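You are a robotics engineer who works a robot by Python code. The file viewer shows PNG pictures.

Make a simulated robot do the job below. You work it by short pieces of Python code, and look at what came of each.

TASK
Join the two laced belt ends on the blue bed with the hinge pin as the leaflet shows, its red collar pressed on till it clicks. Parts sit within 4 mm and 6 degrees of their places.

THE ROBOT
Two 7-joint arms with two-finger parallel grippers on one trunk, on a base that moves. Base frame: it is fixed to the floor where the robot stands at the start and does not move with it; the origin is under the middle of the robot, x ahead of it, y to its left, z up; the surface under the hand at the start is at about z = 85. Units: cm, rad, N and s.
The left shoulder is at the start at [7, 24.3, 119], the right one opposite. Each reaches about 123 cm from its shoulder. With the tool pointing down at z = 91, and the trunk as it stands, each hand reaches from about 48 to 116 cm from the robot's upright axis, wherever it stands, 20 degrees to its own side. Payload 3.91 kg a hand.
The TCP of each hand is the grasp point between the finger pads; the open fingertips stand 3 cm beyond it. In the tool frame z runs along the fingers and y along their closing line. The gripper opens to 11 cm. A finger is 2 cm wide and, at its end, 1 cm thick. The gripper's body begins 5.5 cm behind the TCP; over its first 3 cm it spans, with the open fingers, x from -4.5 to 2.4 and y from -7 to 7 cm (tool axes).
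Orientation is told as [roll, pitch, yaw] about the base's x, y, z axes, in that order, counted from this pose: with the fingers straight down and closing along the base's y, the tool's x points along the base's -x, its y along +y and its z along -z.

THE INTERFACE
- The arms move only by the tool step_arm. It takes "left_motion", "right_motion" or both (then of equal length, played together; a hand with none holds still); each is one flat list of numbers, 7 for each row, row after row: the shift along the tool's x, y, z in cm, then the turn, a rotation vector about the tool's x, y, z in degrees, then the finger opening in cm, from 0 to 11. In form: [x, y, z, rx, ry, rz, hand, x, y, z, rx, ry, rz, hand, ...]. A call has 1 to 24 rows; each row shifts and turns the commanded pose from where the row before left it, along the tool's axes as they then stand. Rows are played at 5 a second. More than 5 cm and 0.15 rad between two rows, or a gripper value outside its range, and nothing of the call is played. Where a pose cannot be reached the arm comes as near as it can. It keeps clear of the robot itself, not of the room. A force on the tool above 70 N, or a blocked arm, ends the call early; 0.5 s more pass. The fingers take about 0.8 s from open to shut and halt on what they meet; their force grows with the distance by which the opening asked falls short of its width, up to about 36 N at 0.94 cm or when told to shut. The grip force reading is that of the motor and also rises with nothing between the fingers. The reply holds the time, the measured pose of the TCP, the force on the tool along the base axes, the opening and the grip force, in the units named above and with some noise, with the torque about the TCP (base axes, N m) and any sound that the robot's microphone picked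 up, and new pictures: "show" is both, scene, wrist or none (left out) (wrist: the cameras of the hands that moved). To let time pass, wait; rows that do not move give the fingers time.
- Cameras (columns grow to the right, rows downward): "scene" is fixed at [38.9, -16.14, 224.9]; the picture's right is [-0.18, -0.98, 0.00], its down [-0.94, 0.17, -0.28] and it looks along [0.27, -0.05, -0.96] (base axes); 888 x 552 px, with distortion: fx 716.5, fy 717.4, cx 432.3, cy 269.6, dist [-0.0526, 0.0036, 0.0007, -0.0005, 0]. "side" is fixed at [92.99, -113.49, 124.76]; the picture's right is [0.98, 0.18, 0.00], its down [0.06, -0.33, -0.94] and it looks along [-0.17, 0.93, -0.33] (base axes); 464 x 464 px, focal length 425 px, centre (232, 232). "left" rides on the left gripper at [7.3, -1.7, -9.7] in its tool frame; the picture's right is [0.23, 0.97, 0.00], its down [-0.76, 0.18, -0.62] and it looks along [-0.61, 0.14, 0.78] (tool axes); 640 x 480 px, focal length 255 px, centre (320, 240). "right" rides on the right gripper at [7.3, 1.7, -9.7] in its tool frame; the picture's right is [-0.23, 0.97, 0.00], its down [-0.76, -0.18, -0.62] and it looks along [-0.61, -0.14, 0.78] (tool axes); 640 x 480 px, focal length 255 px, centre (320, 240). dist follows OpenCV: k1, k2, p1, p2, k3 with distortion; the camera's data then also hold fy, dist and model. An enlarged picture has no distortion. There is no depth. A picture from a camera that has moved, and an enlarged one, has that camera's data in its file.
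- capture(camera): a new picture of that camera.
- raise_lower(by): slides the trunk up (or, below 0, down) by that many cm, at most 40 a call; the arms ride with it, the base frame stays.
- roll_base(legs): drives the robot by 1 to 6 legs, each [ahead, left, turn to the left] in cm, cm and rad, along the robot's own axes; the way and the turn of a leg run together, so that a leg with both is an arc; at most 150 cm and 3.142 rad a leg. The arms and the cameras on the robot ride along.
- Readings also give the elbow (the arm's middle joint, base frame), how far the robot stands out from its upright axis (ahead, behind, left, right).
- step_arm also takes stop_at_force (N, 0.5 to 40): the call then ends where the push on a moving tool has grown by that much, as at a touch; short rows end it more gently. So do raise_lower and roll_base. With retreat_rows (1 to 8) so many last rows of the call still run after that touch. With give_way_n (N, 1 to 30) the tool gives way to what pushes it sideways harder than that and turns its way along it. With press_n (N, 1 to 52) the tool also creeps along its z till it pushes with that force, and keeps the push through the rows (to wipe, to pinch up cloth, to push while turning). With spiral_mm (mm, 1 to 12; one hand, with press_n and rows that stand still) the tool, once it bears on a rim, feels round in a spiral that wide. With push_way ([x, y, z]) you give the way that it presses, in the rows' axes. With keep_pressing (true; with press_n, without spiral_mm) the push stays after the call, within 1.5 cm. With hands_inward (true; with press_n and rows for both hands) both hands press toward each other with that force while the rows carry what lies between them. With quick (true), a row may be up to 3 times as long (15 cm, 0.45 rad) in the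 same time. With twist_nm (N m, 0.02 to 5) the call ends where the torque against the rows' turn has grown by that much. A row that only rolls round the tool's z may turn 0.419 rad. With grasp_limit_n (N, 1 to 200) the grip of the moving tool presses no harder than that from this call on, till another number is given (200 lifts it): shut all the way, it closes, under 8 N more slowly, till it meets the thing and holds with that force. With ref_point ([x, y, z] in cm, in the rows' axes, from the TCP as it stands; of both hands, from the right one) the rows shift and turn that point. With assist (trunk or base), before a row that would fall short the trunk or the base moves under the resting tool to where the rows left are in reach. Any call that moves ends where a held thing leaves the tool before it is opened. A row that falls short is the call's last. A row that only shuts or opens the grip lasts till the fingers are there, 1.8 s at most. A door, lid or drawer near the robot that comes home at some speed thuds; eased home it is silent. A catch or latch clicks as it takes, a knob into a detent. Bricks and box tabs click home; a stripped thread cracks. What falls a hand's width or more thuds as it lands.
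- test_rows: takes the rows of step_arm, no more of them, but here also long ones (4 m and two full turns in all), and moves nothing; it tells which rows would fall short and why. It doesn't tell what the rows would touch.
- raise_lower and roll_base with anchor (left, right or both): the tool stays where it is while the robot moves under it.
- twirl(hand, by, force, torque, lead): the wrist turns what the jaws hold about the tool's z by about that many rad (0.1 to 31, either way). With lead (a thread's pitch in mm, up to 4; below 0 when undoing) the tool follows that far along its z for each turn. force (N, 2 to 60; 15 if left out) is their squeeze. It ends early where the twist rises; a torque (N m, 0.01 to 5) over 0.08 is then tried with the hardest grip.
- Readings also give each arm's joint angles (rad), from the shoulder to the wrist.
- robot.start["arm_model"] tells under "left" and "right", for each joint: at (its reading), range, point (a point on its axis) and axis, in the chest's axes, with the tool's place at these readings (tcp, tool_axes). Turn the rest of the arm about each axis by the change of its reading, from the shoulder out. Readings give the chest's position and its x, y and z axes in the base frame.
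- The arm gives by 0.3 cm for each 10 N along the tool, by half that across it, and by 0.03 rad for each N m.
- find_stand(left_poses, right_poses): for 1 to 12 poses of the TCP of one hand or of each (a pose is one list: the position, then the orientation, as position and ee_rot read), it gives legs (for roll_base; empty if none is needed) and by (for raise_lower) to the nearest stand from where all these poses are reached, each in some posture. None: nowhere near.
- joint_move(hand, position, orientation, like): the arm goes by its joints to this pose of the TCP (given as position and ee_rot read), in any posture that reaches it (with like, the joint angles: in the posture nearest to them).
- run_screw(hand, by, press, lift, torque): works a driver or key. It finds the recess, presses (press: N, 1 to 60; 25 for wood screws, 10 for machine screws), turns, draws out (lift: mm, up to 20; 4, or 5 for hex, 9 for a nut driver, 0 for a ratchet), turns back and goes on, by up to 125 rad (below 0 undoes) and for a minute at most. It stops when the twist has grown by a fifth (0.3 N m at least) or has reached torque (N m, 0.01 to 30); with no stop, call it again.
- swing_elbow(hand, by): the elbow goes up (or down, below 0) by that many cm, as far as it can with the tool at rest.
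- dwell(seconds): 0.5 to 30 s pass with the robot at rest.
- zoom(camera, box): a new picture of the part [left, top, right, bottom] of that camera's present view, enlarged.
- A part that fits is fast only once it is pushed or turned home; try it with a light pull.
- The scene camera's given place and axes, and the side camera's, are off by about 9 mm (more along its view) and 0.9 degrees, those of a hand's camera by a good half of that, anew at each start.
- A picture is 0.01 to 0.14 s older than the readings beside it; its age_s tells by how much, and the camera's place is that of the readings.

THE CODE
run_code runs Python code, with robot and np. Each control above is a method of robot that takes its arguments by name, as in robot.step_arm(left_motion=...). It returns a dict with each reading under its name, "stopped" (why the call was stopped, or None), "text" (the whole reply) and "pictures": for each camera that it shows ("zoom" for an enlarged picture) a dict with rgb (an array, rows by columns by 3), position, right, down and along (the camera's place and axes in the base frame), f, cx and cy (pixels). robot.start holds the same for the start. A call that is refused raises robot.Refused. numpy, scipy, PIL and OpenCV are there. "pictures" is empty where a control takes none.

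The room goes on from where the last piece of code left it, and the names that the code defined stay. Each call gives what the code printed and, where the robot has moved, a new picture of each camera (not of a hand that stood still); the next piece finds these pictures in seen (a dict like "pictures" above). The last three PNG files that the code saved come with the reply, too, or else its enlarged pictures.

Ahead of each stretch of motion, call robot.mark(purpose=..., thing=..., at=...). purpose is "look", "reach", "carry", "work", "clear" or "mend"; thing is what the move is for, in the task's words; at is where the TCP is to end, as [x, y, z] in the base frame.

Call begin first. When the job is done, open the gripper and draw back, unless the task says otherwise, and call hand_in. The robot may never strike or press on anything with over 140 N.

Request:
begin()

```text
The code runs in /workdir/runs/start0.
time_s: 0.0
left_position: [81.11, -0.39, 119.46]
left_ee_rot: [0.003, 0.002, 0.0]
left_wrist_force: [-0.4, -1.0, 0.9]
left_moment: [-0.03, 0.01, 0.01]
left_width: 11.0
left_gripper_force: 0.1
left_joint angles: [1.578, 0.384, -1.196, 1.548, 1.562, -1.944, 1.162]
left_elbow: [58.33, 41.31, 121.08]
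right_position: [51.5, -53.2, 112.33]
right_ee_rot: [0.002, 0.001, -0.001]
right_wrist_force: [-0.4, 0.2, 0.1]
right_moment: [-0.02, -0.01, 0.0]
right_width: 11.0
right_gripper_force: 0.1
right_joint angles: [0.305, 1.827, -0.173, 2.208, 1.847, -1.532, 0.572]
right_elbow: [6.46, -76.7, 132.65]
trunk travel left (down, up): [-63.5, 30.5]
robot x, y, heading: [-0.01, 0.32, -0.001]
stands out: [87.3, 27.0, 50.2, 86.5]
chest position: [1.01, -0.4, 118.9]
chest axes: [[1.0, 0.0, -0.0081], [0.0, 1.0, 0.0036], [0.0081, -0.0036, 1.0]]
at 0 s; pictures: scene, right, left, side
```

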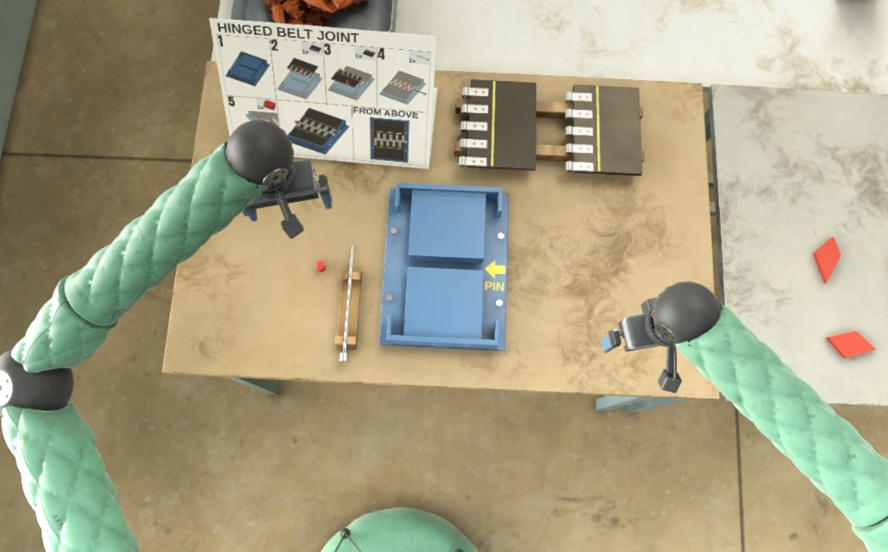

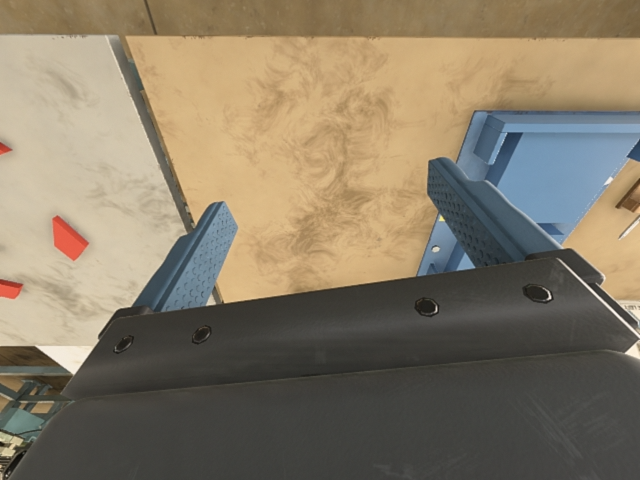

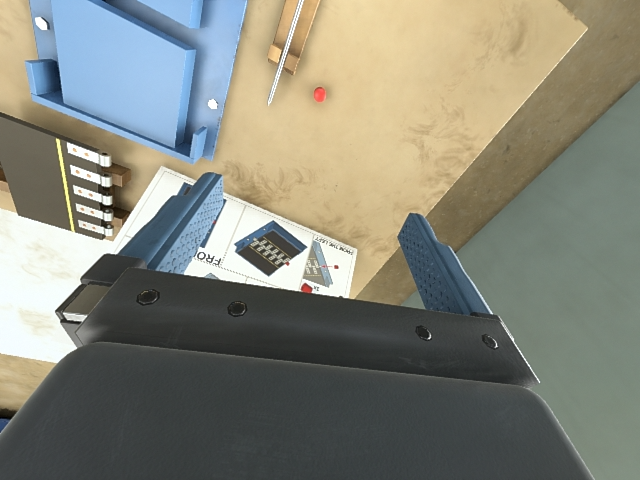

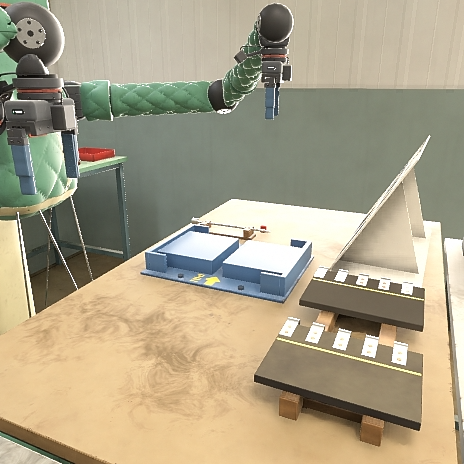

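```python
from PIL import Image
def sv(p,name):
    Image.fromarray(p['rgb']).save(name)
r=robot.zoom(camera='scene',box=[205,10,445,175]); p=r['pictures']['zoom']; print(p['rgb'].shape, r['text']); sv(p,'a.png')
r=robot.zoom(camera='scene',box=[440,65,660,190]); sv(r['pictures']['zoom'],'b.png')
r=robot.zoom(camera='scene',box=[300,170,520,370]); sv(r['pictures']['zoom'],'c.png')
print(robot.start.keys()); print(robot.start['arm_model'])
```

```text
(549, 888, 3) 3.27 times; it has an f, cx and cy of its own
dict_keys(['stopped', 'text', 'time_s', 'left_position', 'left_ee_rot', 'left_wrist_force', 'left_moment', 'left_width', 'left_gripper_force', 'left_joint angles', 'left_elbow', 'right_position', 'right_ee_rot', 'right_wrist_force', 'right_moment', 'right_width', 'right_gripper_force', 'right_joint angles', 'right_elbow', 'trunk travel left (down, up)', 'robot x, y, heading', 'stands out', 'chest position', 'chest axes', 'pictures', 'arm_model'])
{'left': {'at': [1.57813, 0.38362, -1.1952, 1.54758, 1.56259, -1.94412, 1.16256], 'range': [[-1.15192, 2.96706], [-0.40143, 2.56563], [-2.56563, 2.56563], [0.03491, 2.51327], [-2.86234, 2.86234], [-2.00713, 2.00713], [-3.00197, 3.00197]], 'point': [[6.04, 16.01, 0.07], [6.04, 24.68, 0.04], [21.08, 30.75, 0.24], [57.45, 41.72, 2.13], [66.68, 29.57, 8.14], [79.03, 0.63, 20.88], [79.12, 0.6, 15.38]], 'axis': [[0.0, -1.0, 0.0036], [-0.0153, 0.0036, 0.9999], [-0.9272, -0.3743, -0.0129], [0.1515, -0.3435, -0.9269], [-0.3639, 0.8524, -0.3754], [-0.9177, -0.397, -0.0117], [-0.0153, 0.0058, 0.9999]], 'slides': [False, False, False, False, False, False, False], 'tcp': [79.32, 0.52, 1.88], 'tool_axes': [[-0.9999, -0.0001, -0.0153], [0.0, 1.0, -0.0058], [0.0153, -0.0058, -0.9999]]}, 'right': {'at': [0.30508, 1.82806, -0.17244, 2.20714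, 1.84603, -1.53257, 0.57247], 'range': [[-1.15192, 2.96706], [-0.40143, 2.56563], [-2.56563, 2.56563], [0.03491, 2.51327], [-2.86234, 2.86234], [-2.00713, 2.00713], [-3.00197, 3.00197]], 'point': [[6.04, -15.16, 0.18], [6.04, -23.82, 0.21], [4.77, -39.5, 4.19], [5.47, -76.24, 14.03], [20.86, -70.6, 14.62], [49.42, -52.29, 13.65], [49.51, -52.32, 8.15]], 'axis': [[0.0, -1.0, 0.0036], [-0.9514, -0.0011, -0.308], [-0.0784, -0.9662, 0.2455], [-0.1303, 0.2541, 0.9584], [0.8415, 0.5395, -0.0286], [0.5399, -0.8416, 0.0128], [0.0149, -0.0057, -0.9999]], 'slides': [False, False, False, False, False, False, False], 'tcp': [49.71, -52.4, -5.35], 'tool_axes': [[-0.9999, 0.0018, -0.0149], [0.0019, 1.0, -0.0056], [0.0149, -0.0057, -0.9999]]}}
at 0 s; pictures: a.png, b.png, c.png
```

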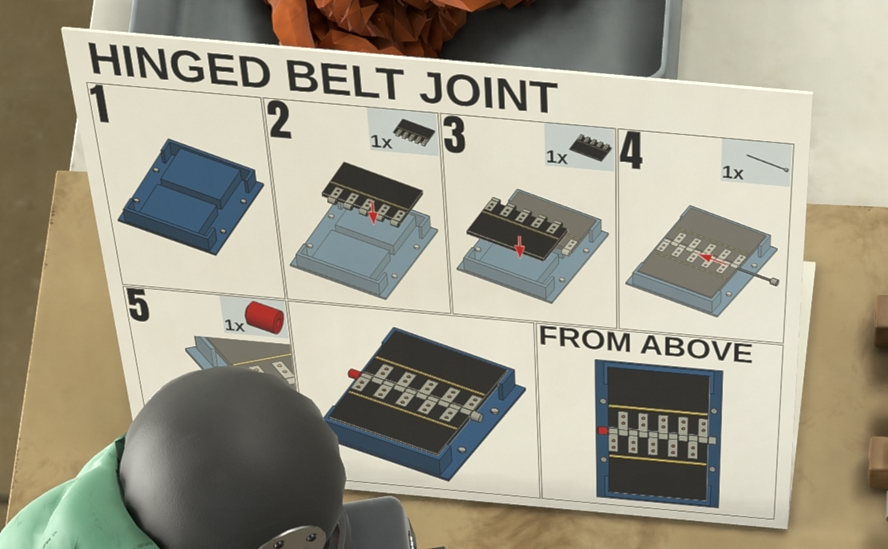

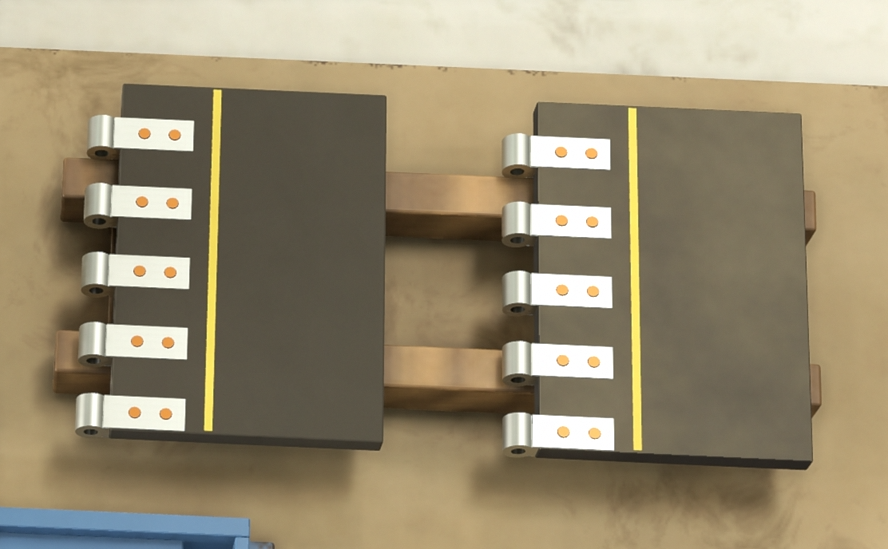

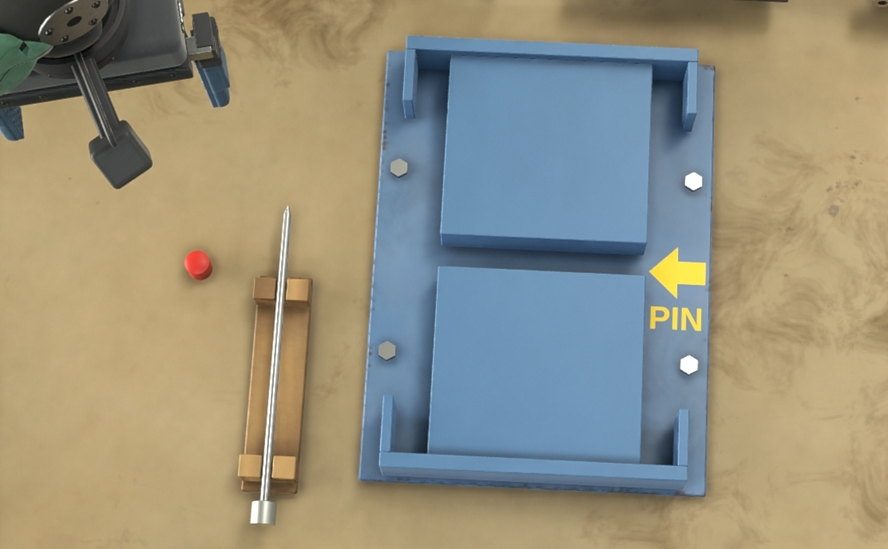

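```python
r=robot.zoom(camera='scene',box=[270,35,385,100]); sv(r['pictures']['zoom'],'a.png');print(r['text'])
r=robot.zoom(camera='scene',box=[285,90,435,170]); sv(r['pictures']['zoom'],'b.png');print(r['text'])
r=robot.zoom(camera='left',box=[230,205,365,305]); Image.fromarray(r['pictures']['zoom']['rgb']).rotate(180).save('c.png');print(r['text'])
```

```text
7.64 times; it has an f, cx and cy of its own
5.89 times; it has an f, cx and cy of its own
4.74 times; it has an f, cx and cy of its own
at 0 s; pictures: a.png, b.png, c.png
```

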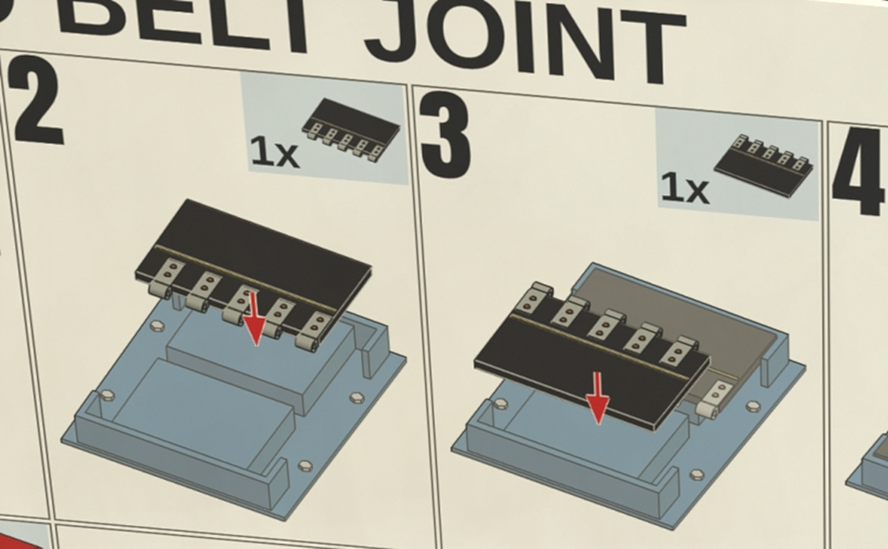

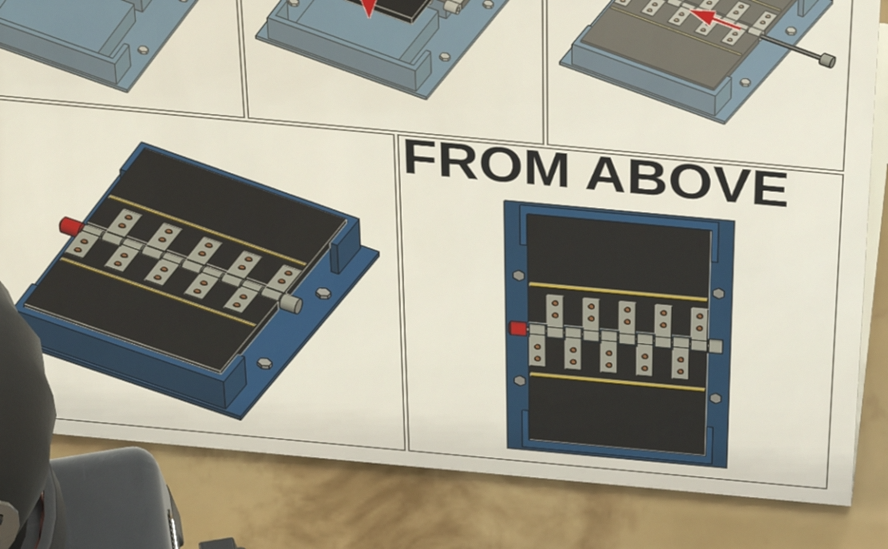

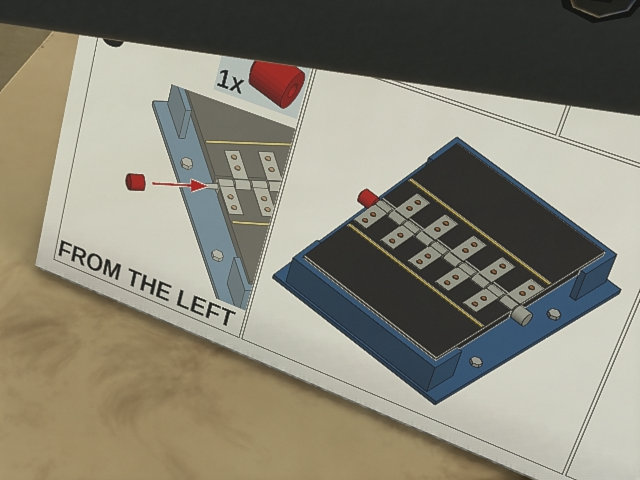

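```python
Z={}
def zm(cam,box,name):
    r=robot.zoom(camera=cam,box=box); p=r['pictures']['zoom']; Z[name]=p; sv(p,name+'.png'); print(name,r['text'],p['rgb'].shape,{k:np.round(v,4) for k,v in p.items() if k not in('rgb','model')}); return p
zm('side',[130,180,330,320],'s_bed');
zm('side',[245,250,440,450],'s_belt');
zm('side',[185,195,275,260],'s_pin');
```

```text
s_bed 2.32 times; it has an f, cx and cy of its own (464, 464, 3) {'position': array([  92.99, -113.49,  124.76]), 'right': array([0.9836, 0.1805, 0.    ]), 'down': array([ 0.0603, -0.3288, -0.9425]), 'along': array([-0.1701,  0.927 , -0.3343]), 'f': np.float64(985.7), 'cx': np.float64(236.6), 'cy': np.float64(190.2), 'age_s': np.float64(0.022)}
s_belt 2.32 times; it has an f, cx and cy of its own (464, 464, 3) {'position': array([  92.99, -113.49,  124.76]), 'right': array([0.9836, 0.1805, 0.    ]), 'down': array([ 0.0603, -0.3288, -0.9425]), 'along': array([-0.1701,  0.927 , -0.3343]), 'f': np.float64(985.7), 'cx': np.float64(-24.4), 'cy': np.float64(-41.8), 'age_s': np.float64(0.022)}
s_pin 5.16 times; it has an f, cx and cy of its own (464, 464, 3) {'position': array([  92.99, -113.49,  124.76]), 'right': array([0.9836, 0.1805, 0.    ]), 'down': array([ 0.0603, -0.3288, -0.9425]), 'along': array([-0.1701,  0.927 , -0.3343]), 'f': np.float64(2190.5), 'cx': np.float64(242.3), 'cy': np.float64(255.2), 'age_s': np.float64(0.022)}
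at 0 s; pictures: s_bed.png, s_belt.png, s_pin.png
```

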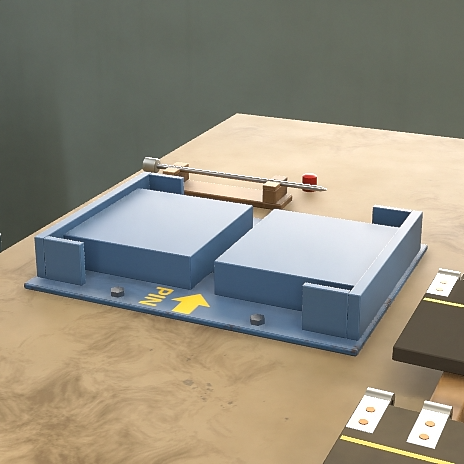

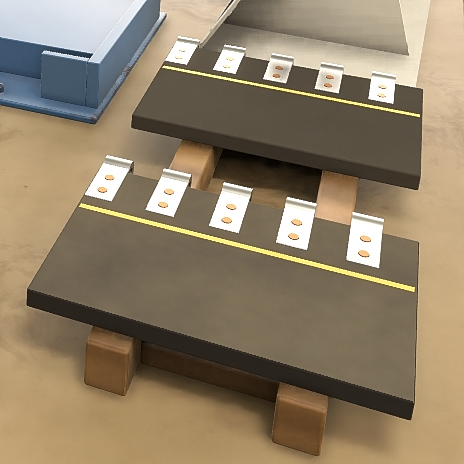

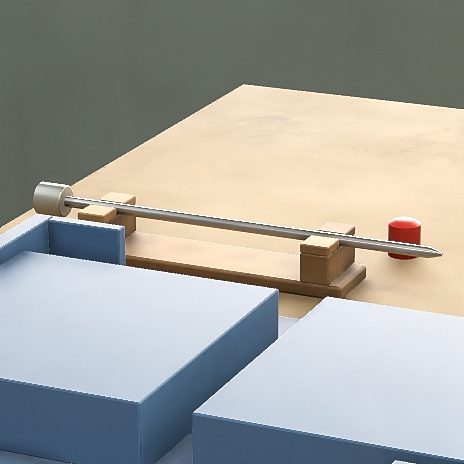

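```python
zm('left',[250,40,350,120],'l_col');
zm('scene',[295,235,385,295],'c_col');
zm('side',[245,215,280,245],'s_col');
```

```text
l_col 6.00 times; it has an f, cx and cy of its own (480, 640, 3) {'position': array([ 73.98,  -2.1 , 129.27]), 'right': array([-0.2277,  0.9737,  0.0018]), 'down': array([0.7627, 0.1772, 0.622 ]), 'along': array([ 0.6053,  0.143 , -0.7831]), 'f': np.float64(1531.8), 'cx': np.float64(440.0), 'cy': np.float64(1200.0), 'age_s': np.float64(0.034)}
c_col 9.15 times; it has an f, cx and cy of its own (549, 888, 3) {'position': array([ 38.9 , -16.14, 224.9 ]), 'right': array([-0.182 , -0.9833,  0.    ]), 'down': array([-0.9444,  0.1748, -0.2785]), 'along': array([ 0.2738, -0.0507, -0.9604]), 'f': np.float64(6557.7), 'cx': np.float64(1289.7), 'cy': np.float64(316.9), 'age_s': np.float64(0.038)}
s_col 13.26 times; it has an f, cx and cy of its own (464, 464, 3) {'position': array([  92.99, -113.49,  124.76]), 'right': array([0.9836, 0.1805, 0.    ]), 'down': array([ 0.0603, -0.3288, -0.9425]), 'along': array([-0.1701,  0.927 , -0.3343]), 'f': np.float64(5632.7), 'cx': np.float64(-172.3), 'cy': np.float64(258.5), 'age_s': np.float64(0.022)}
at 0 s; pictures: l_col.png, c_col.png, s_col.png
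```

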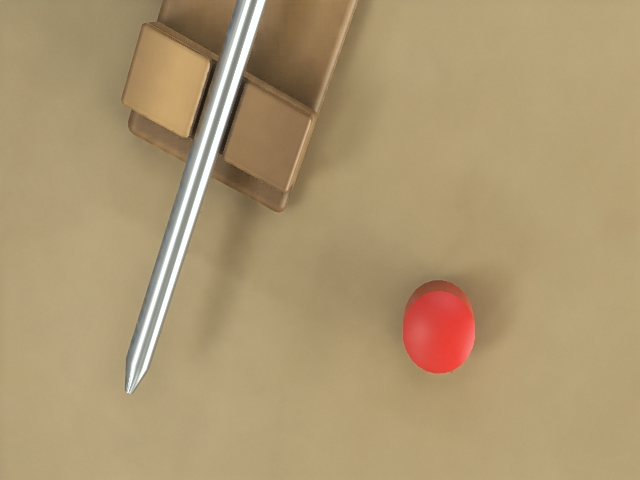

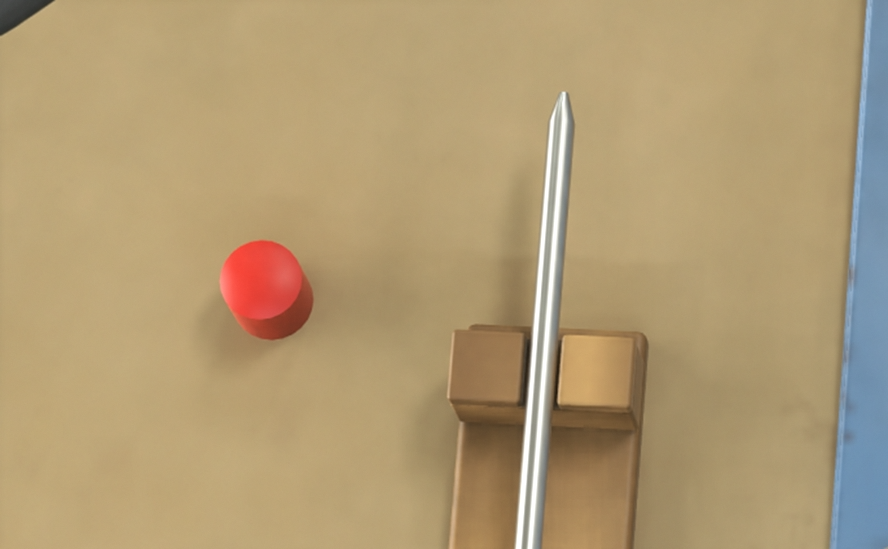

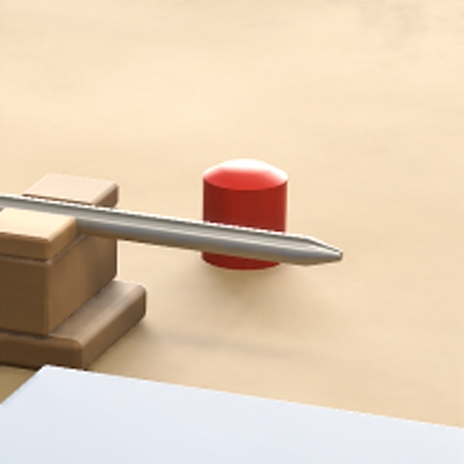

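```python
zm('scene',[370,175,520,270],'c_bedF');
zm('scene',[370,260,520,355],'c_bedN');
zm('left',[10,0,250,180],'l_bed');
```

```text
c_bedF 5.78 times; it has an f, cx and cy of its own (549, 888, 3) {'position': array([ 38.9 , -16.14, 224.9 ]), 'right': array([-0.182 , -0.9833,  0.    ]), 'down': array([-0.9444,  0.1748, -0.2785]), 'along': array([ 0.2738, -0.0507, -0.9604]), 'f': np.float64(4139.6), 'cx': np.float64(370.4), 'cy': np.float64(546.8), 'age_s': np.float64(0.038)}
c_bedN 5.78 times; it has an f, cx and cy of its own (549, 888, 3) {'position': array([ 38.9 , -16.14, 224.9 ]), 'right': array([-0.182 , -0.9833,  0.    ]), 'down': array([-0.9444,  0.1748, -0.2785]), 'along': array([ 0.2738, -0.0507, -0.9604]), 'f': np.float64(4143.3), 'cx': np.float64(370.0), 'cy': np.float64(55.4), 'age_s': np.float64(0.038)}
l_bed 2.67 times; it has an f, cx and cy of its own (480, 640, 3) {'position': array([ 73.98,  -2.1 , 129.27]), 'right': array([-0.2277,  0.9737,  0.0018]), 'down': array([0.7627, 0.1772, 0.622 ]), 'along': array([ 0.6053,  0.143 , -0.7831]), 'f': np.float64(680.8), 'cx': np.float64(826.7), 'cy': np.float64(640.0), 'age_s': np.float64(0.034)}
at 0 s; pictures: c_bedF.png, c_bedN.png, l_bed.png
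```

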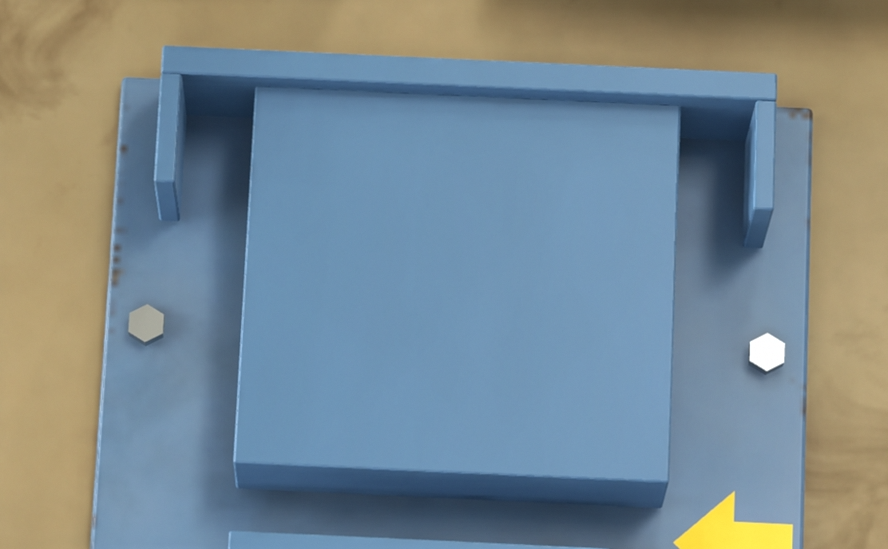

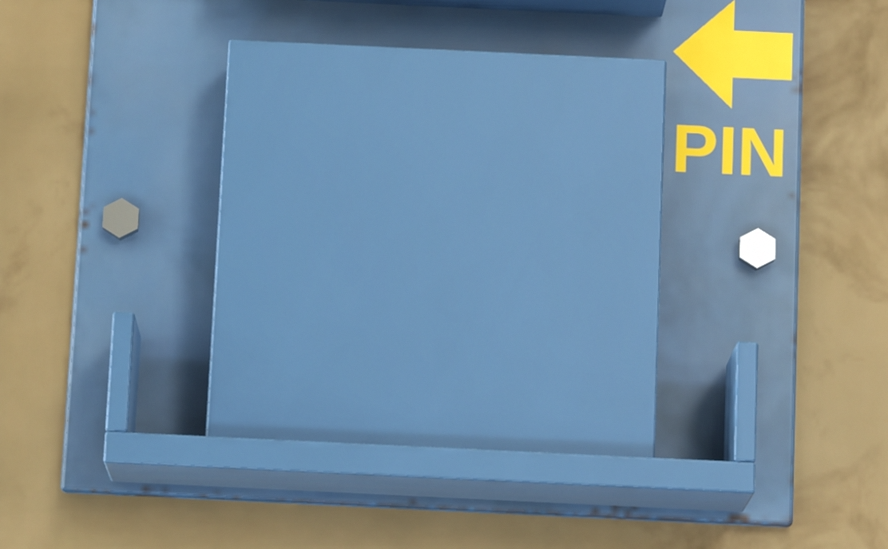

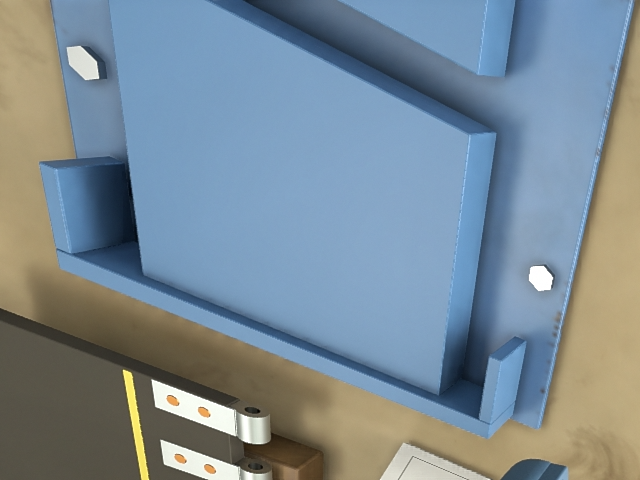

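```python
zm('side',[135,205,245,315],'s_bedN');
zm('side',[210,210,320,320],'s_bedF');
zm('right',[410,100,640,280],'r_bed');
```

```text
s_bedN 4.22 times; it has an f, cx and cy of its own (464, 464, 3) {'position': array([  92.99, -113.49,  124.76]), 'right': array([0.9836, 0.1805, 0.    ]), 'down': array([ 0.0603, -0.3288, -0.9425]), 'along': array([-0.1701,  0.927 , -0.3343]), 'f': np.float64(1792.2), 'cx': np.float64(409.2), 'cy': np.float64(113.9), 'age_s': np.float64(0.022)}
s_bedF 4.22 times; it has an f, cx and cy of its own (464, 464, 3) {'position': array([  92.99, -113.49,  124.76]), 'right': array([0.9836, 0.1805, 0.    ]), 'down': array([ 0.0603, -0.3288, -0.9425]), 'along': array([-0.1701,  0.927 , -0.3343]), 'f': np.float64(1792.2), 'cx': np.float64(92.8), 'cy': np.float64(92.8), 'age_s': np.float64(0.022)}
r_bed 2.67 times; it has an f, cx and cy of its own (480, 640, 3) {'position': array([ 44.37, -51.63, 121.97]), 'right': array([0.2301, 0.9731, 0.0016]), 'down': array([ 0.7622, -0.1812,  0.6213]), 'along': array([ 0.605 , -0.1418, -0.7835]), 'f': np.float64(680.8), 'cx': np.float64(-213.3), 'cy': np.float64(373.3), 'age_s': np.float64(0.017)}
at 0 s; pictures: s_bedN.png, s_bedF.png, r_bed.png
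```

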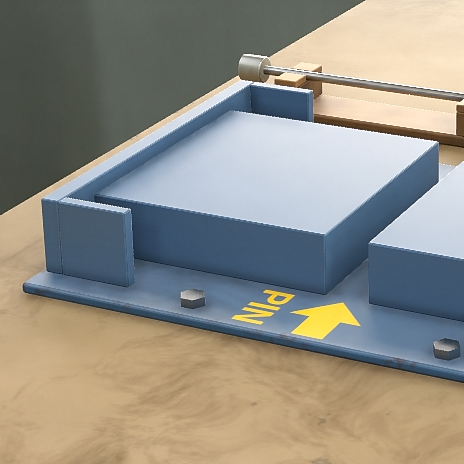

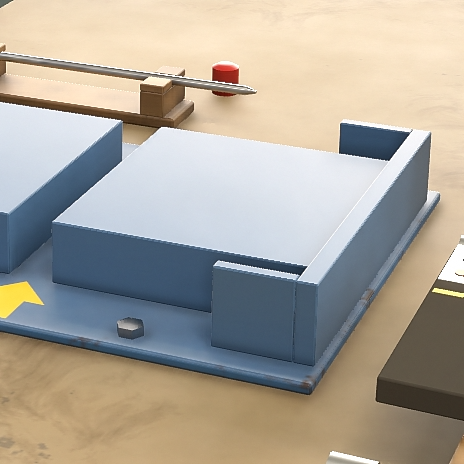

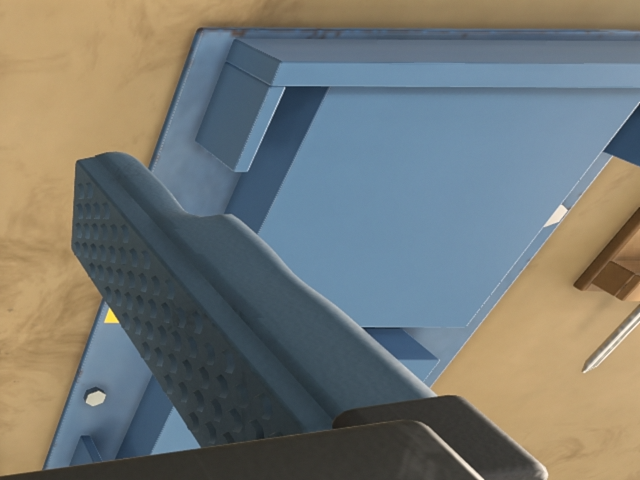

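```python
zm('scene',[430,75,570,175],'c_A');
zm('scene',[535,80,675,180],'c_B');
zm('left',[0,100,160,250],'l_A');
```

```text
c_A 5.43 times; it has an f, cx and cy of its own (549, 888, 3) {'position': array([ 38.9 , -16.14, 224.9 ]), 'right': array([-0.182 , -0.9833,  0.    ]), 'down': array([-0.9444,  0.1748, -0.2785]), 'along': array([ 0.2738, -0.0507, -0.9604]), 'f': np.float64(3892.7), 'cx': np.float64(73.4), 'cy': np.float64(1063.2), 'age_s': np.float64(0.038)}
c_B 5.40 times; it has an f, cx and cy of its own (549, 888, 3) {'position': array([ 38.9 , -16.14, 224.9 ]), 'right': array([-0.182 , -0.9833,  0.    ]), 'down': array([-0.9444,  0.1748, -0.2785]), 'along': array([ 0.2738, -0.0507, -0.9604]), 'f': np.float64(3870.1), 'cx': np.float64(-496.7), 'cy': np.float64(1034.0), 'age_s': np.float64(0.038)}
l_A 3.20 times; it has an f, cx and cy of its own (480, 640, 3) {'position': array([ 73.98,  -2.1 , 129.27]), 'right': array([-0.2277,  0.9737,  0.0018]), 'down': array([0.7627, 0.1772, 0.622 ]), 'along': array([ 0.6053,  0.143 , -0.7831]), 'f': np.float64(816.9), 'cx': np.float64(1024.0), 'cy': np.float64(448.0), 'age_s': np.float64(0.034)}
at 0 s; pictures: c_A.png, c_B.png, l_A.png
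```

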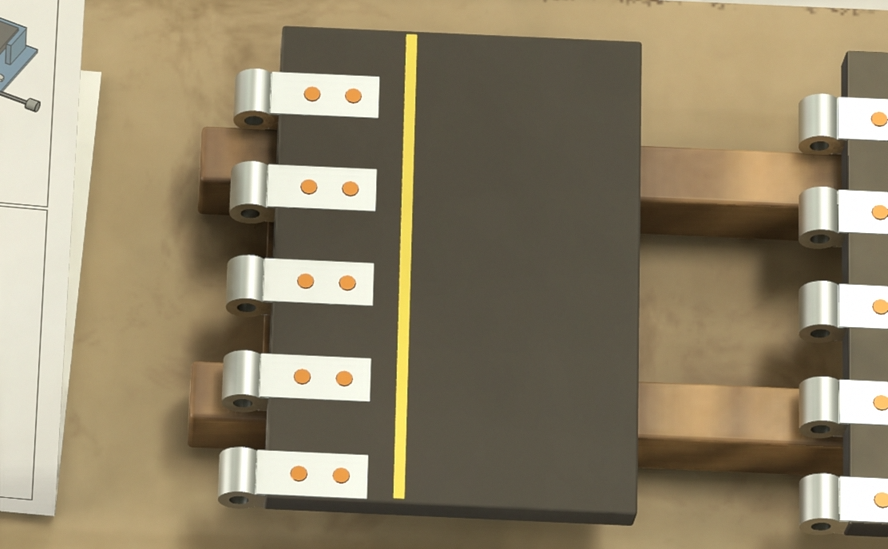

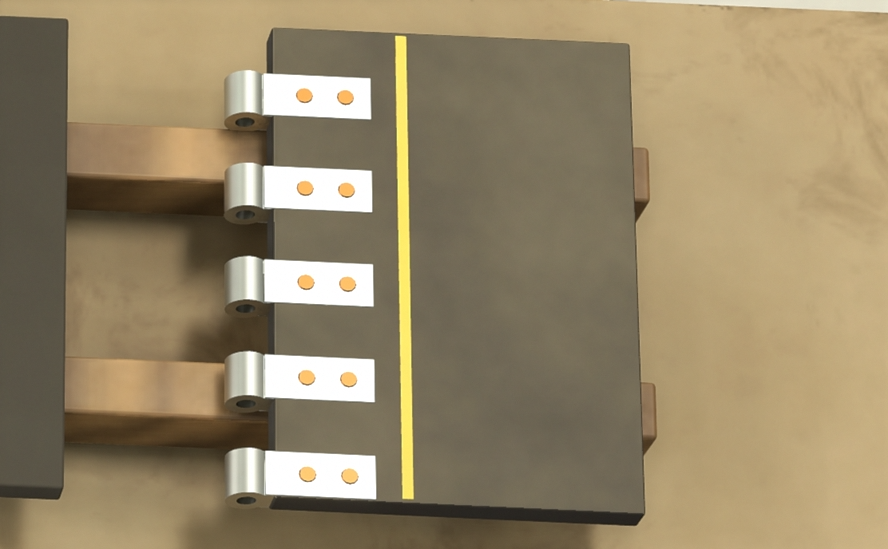

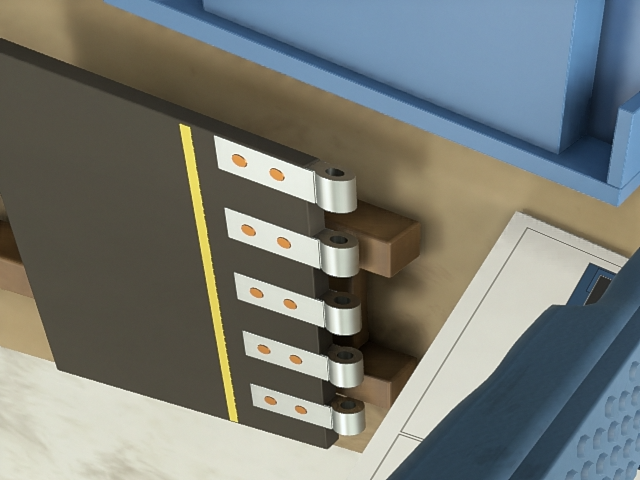

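```python
zm('side',[290,245,430,385],'s_A');
zm('scene',[280,275,420,370],'c_pinH');
zm('side',[185,205,225,245],'s_pinH');
```

```text
s_A 3.31 times; it has an f, cx and cy of its own (464, 464, 3) {'position': array([  92.99, -113.49,  124.76]), 'right': array([0.9836, 0.1805, 0.    ]), 'down': array([ 0.0603, -0.3288, -0.9425]), 'along': array([-0.1701,  0.927 , -0.3343]), 'f': np.float64(1408.2), 'cx': np.float64(-192.2), 'cy': np.float64(-43.1), 'age_s': np.float64(0.022)}
c_pinH 5.77 times; it has an f, cx and cy of its own (549, 888, 3) {'position': array([ 38.9 , -16.14, 224.9 ]), 'right': array([-0.182 , -0.9833,  0.    ]), 'down': array([-0.9444,  0.1748, -0.2785]), 'along': array([ 0.2738, -0.0507, -0.9604]), 'f': np.float64(4135.8), 'cx': np.float64(920.3), 'cy': np.float64(-31.0), 'age_s': np.float64(0.038)}
s_pinH 11.60 times; it has an f, cx and cy of its own (464, 464, 3) {'position': array([  92.99, -113.49,  124.76]), 'right': array([0.9836, 0.1805, 0.    ]), 'down': array([ 0.0603, -0.3288, -0.9425]), 'along': array([-0.1701,  0.927 , -0.3343]), 'f': np.float64(4928.6), 'cx': np.float64(545.2), 'cy': np.float64(313.2), 'age_s': np.float64(0.022)}
at 0 s; pictures: s_A.png, c_pinH.png, s_pinH.png
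```

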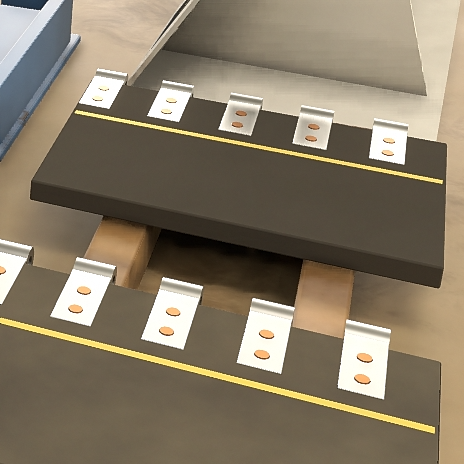

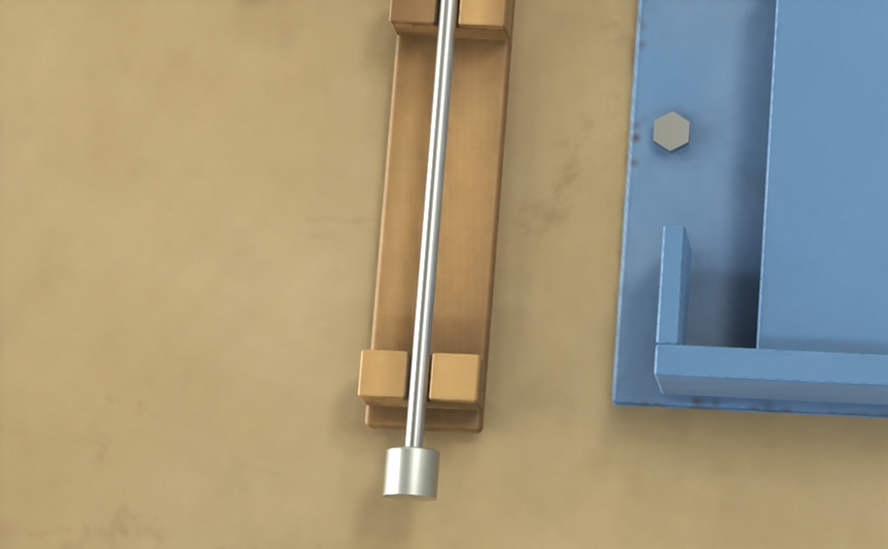

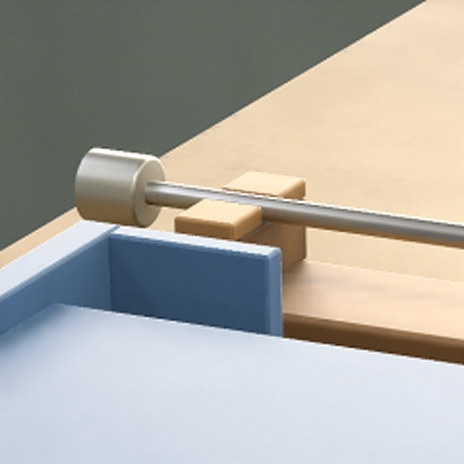

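```python
import cv2
from scipy.optimize import least_squares
from scipy.spatial.transform import Rotation as Rot
np.set_printoptions(precision=3,suppress=True,linewidth=160)
def rivets(p,minA=25):
    hsv=cv2.cvtColor(p['rgb'],cv2.COLOR_RGB2HSV).astype(int)
    rgb=p['rgb'].astype(int)
    m=((rgb[...,0]-rgb[...,2]>75)&(rgb[...,0]-rgb[...,1]>40)&(rgb[...,0]>170)).astype(np.uint8)
    n,l,st,c=cv2.connectedComponentsWithStats(m)
    return [(round(c[i][0]+.5,2),round(c[i][1]+.5,2),int(st[i,4])) for i in range(1,n) if st[i,4]>minA and st[i,4]>0.55*st[i,2]*st[i,3]]
for k in ['c_A','c_B','l_A','s_A','s_belt']: print(k,rivets(Z[k],15))
```

```text
c_A [(np.float64(312.24), np.float64(93.52), 158), (np.float64(353.48), np.float64(95.48), 165), (np.float64(879.28), np.float64(118.86), 164), (np.float64(309.07), np.float64(186.46), 162), (np.float64(350.56), np.float64(188.34), 161), (np.float64(880.29), np.float64(212.2), 160), (np.float64(305.58), np.float64(280.62), 170), (np.float64(347.37), np.float64(282.58), 167), (np.float64(880.69), np.float64(306.66), 161), (np.float64(302.13), np.float64(376.27), 174), (np.float64(344.28), np.float64(378.22), 177), (np.float64(881.32), np.float64(402.6), 156), (np.float64(298.77), np.float64(473.24), 181), (np.float64(341.03), np.float64(475.13), 183), (np.float64(882.07), np.float64(499.87), 134)]
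c_B [(np.float64(304.26), np.float64(95.35), 159), (np.float64(345.42), np.float64(97.29), 157), (np.float64(305.11), np.float64(188.04), 159), (np.float64(346.49), np.float64(189.84), 158), (np.float64(305.92), np.float64(282.16), 166), (np.float64(347.45), np.float64(283.87), 161), (np.float64(306.59), np.float64(377.49), 159), (np.float64(348.47), np.float64(379.25), 152), (np.float64(307.46), np.float64(474.01), 148), (np.float64(349.56), np.float64(476.07), 144)]
l_A [(np.float64(239.09), np.float64(161.02), 111), (np.float64(276.65), np.float64(174.94), 106), (np.float64(248.14), np.float64(230.71), 89), (np.float64(283.52), np.float64(243.1), 86), (np.float64(256.15), np.float64(293.29), 71), (np.float64(289.81), np.float64(304.33), 70), (np.float64(263.64), np.float64(349.79), 58), (np.float64(295.5), np.float64(359.89), 57), (np.float64(270.36), np.float64(401.02), 44), (np.float64(300.59), np.float64(410.22), 43)]
s_A [(np.float64(237.09), np.float64(124.59), 22), (np.float64(314.11), np.float64(126.59), 23), (np.float64(311.06), np.float64(138.09), 32), (np.float64(2.17), np.float64(270.02), 27), (np.float64(84.25), np.float64(290.25), 57), (np.float64(75.76), np.float64(308.64), 70), (np.float64(173.19), np.float64(311.51), 67), (np.float64(166.72), np.float64(330.69), 77), (np.float64(266.88), np.float64(333.89), 79), (np.float64(262.06), np.float64(354.04), 91), (np.float64(364.77), np.float64(357.19), 89), (np.float64(362.32), np.float64(378.64), 97)]
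s_belt [(np.float64(109.75), np.float64(177.65), 20), (np.float64(102.71), np.float64(189.92), 24), (np.float64(163.6), np.float64(204.93), 21), (np.float64(336.83), np.float64(211.93), 371), (np.float64(231.56), np.float64(206.56), 16), (np.float64(227.12), np.float64(220.26), 29), (np.float64(297.29), np.float64(222.53), 29), (np.float64(293.44), np.float64(236.38), 33), (np.float64(365.22), np.float64(238.46), 25), (np.float64(363.86), np.float64(253.6), 39)]
at 0 s; pictures: none, as the robot has not moved
```

```python
CAM={'c':'scene','s':'side','l':'left','r':'right'}
P0={}; PRI={}
def par(n,v,s=None):
    P0[n]=float(v)
    if s: PRI[n]=(float(v),s)
for c,(st,sr) in {'scene':(0.6,0.6),'side':(0.6,0.6),'left':(0.3,0.35),'right':(0.3,0.35)}.items():
    for i in range(3):
        par(f'{c}_t{i}',0,st*(1.5 if i==2 else 1)); par(f'{c}_r{i}',0,np.radians(sr))
for n,v in dict(bx=62,by=-24,bth=-0.2,Lp=16,Wp=12,hp=85.5,g=1.2,Wb=7.5,hb=88.5,Lo=16,Wi=10,Wo=10.7,hw=89.5,Lc=11.5,ub=6.5,vb=10.7,hbo=86).items(): par(n,v)
for n,v in dict(Ax=100,Ay=-35,Ath=-1.8,Bx=97,By=-55,Bth=-1.75,zt=90,th=1.2,a0=1,a1=15,Wh=9.5,ar1=2.3,ar2=3.8,b0=-8.7,pit=3.8,dzr=0.15).items(): par(n,v)
def campose(p,cam,P):
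    R=np.array([p['right'],p['down'],p['along']],float).T
    U,_,Vt=np.linalg.svd(R); R=U@Vt
    t=np.array(p['position'],float)+R@np.array([P[f'{cam}_t{i}'] for i in range(3)])
    return t,R@Rot.from_rotvec([P[f'{cam}_r{i}'] for i in range(3)]).as_matrix()
def proj(name,X,P=None):
    P=P or PP; p=Z[name]; t,R=campose(p,CAM[name[0]],P)
    q=(np.asarray(X,float)-t)@R
    return np.stack([p['cx']+p['f']*q[...,0]/q[...,2],p['cy']+p['f']*q[...,1]/q[...,2]],-1)
def ray(name,uv,P=None):
    P=P or PP; p=Z[name]; t,R=campose(p,CAM[name[0]],P)
    d=R@np.array([(uv[0]-p['cx'])/p['f'],(uv[1]-p['cy'])/p['f'],1]); return t,d/np.linalg.norm(d)
def atz(name,uv,z):
    t,d=ray(name,uv); return t+d*(z-t[2])/d[2]
def val(e,P):
    if isinstance(e,str): return -P[e[1:]] if e[0]=='-' else P[e]
    return e(P) if callable(e) else e
def fr(x,y,th,u,v,z): return np.array([x+u*np.cos(th)-v*np.sin(th),y+u*np.sin(th)+v*np.cos(th),z])
def bed(u,v,z): return lambda P: fr(P['bx'],P['by'],P['bth'],val(u,P),val(v,P),val(z,P))
def belt(k,a,b,z): return lambda P: fr(P[k+'x'],P[k+'y'],P[k+'th'],val(a,P),val(b,P),val(z,P))
def riv(k,i,j): return belt(k,'ar1' if j==0 else 'ar2',lambda P:P['b0']+i*P['pit'],lambda P:P['zt']+P['dzr'])
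def free(n,init):
    for i in range(3):
        if f'{n}{i}' not in P0: par(f'{n}{i}',init[i])
    return lambda P: np.array([P[f'{n}{i}'] for i in range(3)])
OBS=[]
def ob(name,fn,uv,s=1.0,tag=''): OBS.append((name,fn,np.array(uv,float),s,tag))
def obb(name,L):
    for u,v,z,px,py in L: ob(name,bed(u,v,z),(px,py),1.2,f'{u},{v},{z}')
obb('c_bedF',[('Lo','Wo','hw',163.5,46),('Lo','-Wo','hw',776.5,73.5),('Lc','Wo','hw',155,180.5),('Lc','Wi','hw',174.5,181),('Lc','-Wi','hw',753.5,208),('Lc','-Wo','hw',773,209),('g','Wb','hb',235,461),('g','-Wb','hb',668,481),('ub','vb','hbo',146,322),('ub','-vb','hbo',767,352),('Lp','Wp','hp',121.5,78.5),('Lp','-Wp','hp',812,109)])
obb('c_bedN',[('-g','Wb','hb',229,40.5),('-g','-Wb','hb',666,61),('-ub','vb','hbo',120.5,217),('-ub','-vb','hbo',757.5,248),('-Lc','Wo','hw',113,312),('-Lc','Wi','hw',133,313),('-Lc','-Wi','hw',738,342.5),('-Lc','-Wo','hw',758,343.5),('-Lo','Wo','hw',104.5,461),('-Lo','-Wo','hw',753,492),('-Lp','Wp','hp',61,489),('-Lp','-Wp','hp',792,524)])
obb('l_bed',[('ub','-vb','hbo',83,61),('ub','vb','hbo',540,278),('g','Wb','hb',469,133),('g','Wb','hp',495,132),('-g','Wb','hb',478,75),('-g','Wb','hp',505,76),('Lc','-Wo','hw',40.5,162),('Lc','-Wi','hw',55,168),('Lo','-Wo','hw',60,268),('Lo','Wo','hw',489,438),('Lc','Wo','hw',501,360),('Lc','Wi','hw',490,356),('Lp','Wp','hp',541,428)])
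obb('s_bedN',[('-g','-Wb','hb',325,235),('-g','-Wb','hp',325,293),('-g','Wb','hb',439,141.5),('g','-Wb','hb',369,244),('g','-Wb','hp',369.5,303),('-Lo','-Wo','hw',42,199),('-Lc','-Wo','hw',124,212.5),('-Lc','Wi','hw',309,92),('-Lp','-Wp','hp',23,283),('-ub','-vb','hbo',192.5,294),('ub','-vb','hbo',446,344)])
obb('s_bedF',[('Lo','-Wo','hw',316,283.5),('Lo','Wo','hw',431.5,132),('Lc','-Wo','hw',212.5,266),('Lc','Wi','hw',340,123),('g','Wb','hb',162.5,127),('Lp','-Wp','hp',310,385)])
obb('r_bed',[('-Lp','-Wp','hp',200,31),('-Lo','-Wo','hw',280,62),('-Lc','-Wo','hw',235,171),('-Lc','-Wi','hw',248,171),('-g','Wb','hb',468,327),('ub','-vb','hbo',95,398)])
ra=[(312.24,93.52),(353.48,95.48),(309.07,186.46),(350.56,188.34),(305.58,280.62),(347.37,282.58),(302.13,376.27),(344.28,378.22),(298.77,473.24),(341.03,475.13)]
for n,uv in enumerate(ra): ob('c_A',riv('A',4-n//2,n%2),uv,0.5,'rivA')
for n,uv in enumerate(rivets(Z['c_B'],15)): ob('c_B',riv('B',4-n//2,n%2),uv[:2],0.5,'rivB')
for n,uv in enumerate(rivets(Z['l_A'],15)): ob('l_A',riv('A',n//2,1-n%2),uv[:2],0.5,'rivA')
for n,uv in enumerate(rivets(Z['s_A'],15)[4:]): ob('s_A',riv('B',1+n//2,n%2),uv[:2],0.5,'rivB')
for (i,j),uv in {(2,1):(237.1,124.6),(3,0):(314.1,126.6),(3,1):(311.1,138.1),(4,0):(389.3,140.3),(4,1):(388,152.3),(2,0):(241.3,113.5)}.items(): ob('s_A',riv('A',i,j),uv,0.6,'rivA')
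zb=lambda P:P['zt']-P['th']
for nm,k,L in [('c_A','A',[('a0','Wh','zt',282.5,26),('a1','Wh','zt',642,42),('a1','-Wh','zt',636.5,513),('a1','-Wh',zb,633,525.5),('a0','-Wh',zb,264.5,508.5)]),
   ('c_B','B',[('a0','Wh','zt',273,27.5),('a1','Wh','zt',629.5,43.5),('a1','-Wh','zt',645,514),('a1','-Wh',zb,637,526)]),
   ('l_A','A',[('a1','Wh','zt',57,369),('a0','Wh','zt',327,449)]),
   ('s_A','A',[('a1','-Wh','zt',31.5,181),('a1','-Wh',zb,30.5,199),('a1','Wh','zt',444,269),('a1','Wh',zb,441.5,288),('a0','Wh','zt',447,143)]),
   ('s_belt','B',[('a1','-Wh','zt',27,290),('a1','-Wh',zb,27,306),('a1','Wh','zt',414,403),('a1','Wh',zb,411.5,420.5),('a0','Wh','zt',418.5,241)])]:
    for a,b,z,px,py in L: ob(nm,belt(k,a,b,z),(px,py),1.2,f'{k} {a},{b}')
tip=free('tip',[68,-4,88]); col=free('col',[66,0,87])
ob('l_col',tip,(129.5,393),1.5,'tip');ob('c_col',tip,(564,92.5),1.5,'tip');ob('s_col',tip,(342,256),2,'tip');ob('r_bed',tip,(584,372),1,'tip')
ob('l_col',col,(438.5,332),1.5,'col');ob('c_col',col,(261,280),1.5,'col');ob('s_col',col,(245,175),2,'col')
def solve(init=None,verbose=True):
    global PP,COV
    names=list(P0); x0=np.array([(init or {}).get(n,P0[n]) for n in names])
    def res(x):
        P=dict(zip(names,x)); r=[]; cache={}
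        for nm,fn,uv,s,_ in OBS:
            p=Z[nm]
            if nm not in cache: cache[nm]=campose(p,CAM[nm[0]],P)
            t,R=cache[nm]; q=(fn(P)-t)@R
            r+= [(p['cx']+p['f']*q[0]/q[2]-uv[0])/s,(p['cy']+p['f']*q[1]/q[2]-uv[1])/s]
        r+=[(P[n]-m)/s for n,(m,s) in PRI.items()]
        return np.array(r)
    S=least_squares(res,x0,x_scale='jac',loss='soft_l1',f_scale=2)
    PP=dict(zip(names,S.x)); sd=np.sqrt(np.diag(np.linalg.pinv(S.jac.T@S.jac)))
    r=res(S.x)[:2*len(OBS)].reshape(-1,2)
    if verbose:
        print('rms',np.sqrt((r**2).mean()))
        for o,e in zip(OBS,r):
            if np.hypot(*e)>2.8: print('  out',o[0],o[4],e*o[3])
        print(', '.join(f'{n}={v:.3f}({s:.3f})' for n,v,s in zip(names,S.x,sd)))
solve()
```

```text
rms 0.6517695429740548
  out s_bedN -Lo,-Wo,hw [-0.28 -3.39]
  out s_bedN -Lp,-Wp,hp [-0.978 -3.428]
  out s_bedF Lo,-Wo,hw [1.44  3.146]
scene_t0=-0.709(0.337), scene_r0=-0.015(0.002), scene_t1=0.542(0.373), scene_r1=0.003(0.002), scene_t2=-0.339(0.569), scene_r2=-0.004(0.003), side_t0=-0.336(0.403), side_r0=-0.001(0.001), side_t1=-0.113(0.345), side_r1=-0.003(0.003), side_t2=-0.553(0.487), side_r2=-0.008(0.002), left_t0=0.027(0.254), left_r0=-0.007(0.002), left_t1=-0.214(0.252), left_r1=-0.010(0.003), left_t2=-0.195(0.325), left_r2=0.009(0.003), right_t0=-0.001(0.242), right_r0=-0.009(0.005), right_t1=0.370(0.276), right_r1=0.001(0.003), right_t2=0.651(0.335), right_r2=-0.007(0.004), bx=76.043(0.280), by=-25.506(0.223), bth=-0.228(0.004), Lp=16.420(0.089), Wp=12.455(0.068), hp=85.338(0.389), g=1.250(0.016), Wb=7.465(0.042), hb=88.666(0.377), Lo=16.068(0.087), Wi=10.092(0.055), Wo=10.746(0.057), hw=89.498(0.373), Lc=11.055(0.060), ub=7.003(0.042), vb=10.990(0.060), hbo=85.818(0.388), Ax=106.492(0.363), Ay=-30.187(0.185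), Ath=-1.799(0.004), Bx=101.527(0.345), By=-51.614(0.227), Bth=-1.799(0.004), zt=89.189(0.375), th=1.061(0.043), a0=5.884(0.089), a1=19.883(0.111), Wh=9.956(0.056), ar1=7.093(0.087), ar2=8.691(0.087), b0=-8.998(0.053), pit=3.993(0.022), dzr=0.156(0.026), tip0=83.343(0.311), tip1=-7.882(0.259), tip2=87.396(0.387), col0=80.553(0.314), col1=-0.666(0.280), col2=86.522(0.392)
at 0 s; pictures: none, as the robot has not moved
```

```python
zm('side',[0,50,150,200],'s_R0');
zm('side',[210,0,340,130],'s_L0');
zm('scene',[580,270,760,400],'c_R0');
```

```text
s_R0 3.09 times; it has an f, cx and cy of its own (464, 464, 3) {'position': array([  92.99, -113.49,  124.76]), 'right': array([0.984, 0.18 , 0.   ]), 'down': array([ 0.06 , -0.329, -0.943]), 'along': array([-0.17 ,  0.927, -0.334]), 'f': np.float64(1314.3), 'cx': np.float64(717.7), 'cy': np.float64(563.0), 'age_s': np.float64(0.022)}
s_L0 3.57 times; it has an f, cx and cy of its own (464, 464, 3) {'position': array([  92.99, -113.49,  124.76]), 'right': array([0.984, 0.18 , 0.   ]), 'down': array([ 0.06 , -0.329, -0.943]), 'along': array([-0.17 ,  0.927, -0.334]), 'f': np.float64(1516.5), 'cx': np.float64(78.5), 'cy': np.float64(828.1), 'age_s': np.float64(0.022)}
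c_R0 4.17 times; it has an f, cx and cy of its own (549, 888, 3) {'position': array([ 38.9 , -16.14, 224.9 ]), 'right': array([-0.182, -0.983,  0.   ]), 'down': array([-0.944,  0.175, -0.279]), 'along': array([ 0.274, -0.051, -0.96 ]), 'f': np.float64(2991.2), 'cx': np.float64(-558.5), 'cy': np.float64(-1.1), 'age_s': np.float64(0.038)}
at 0 s; pictures: s_R0.png, s_L0.png, c_R0.png
```

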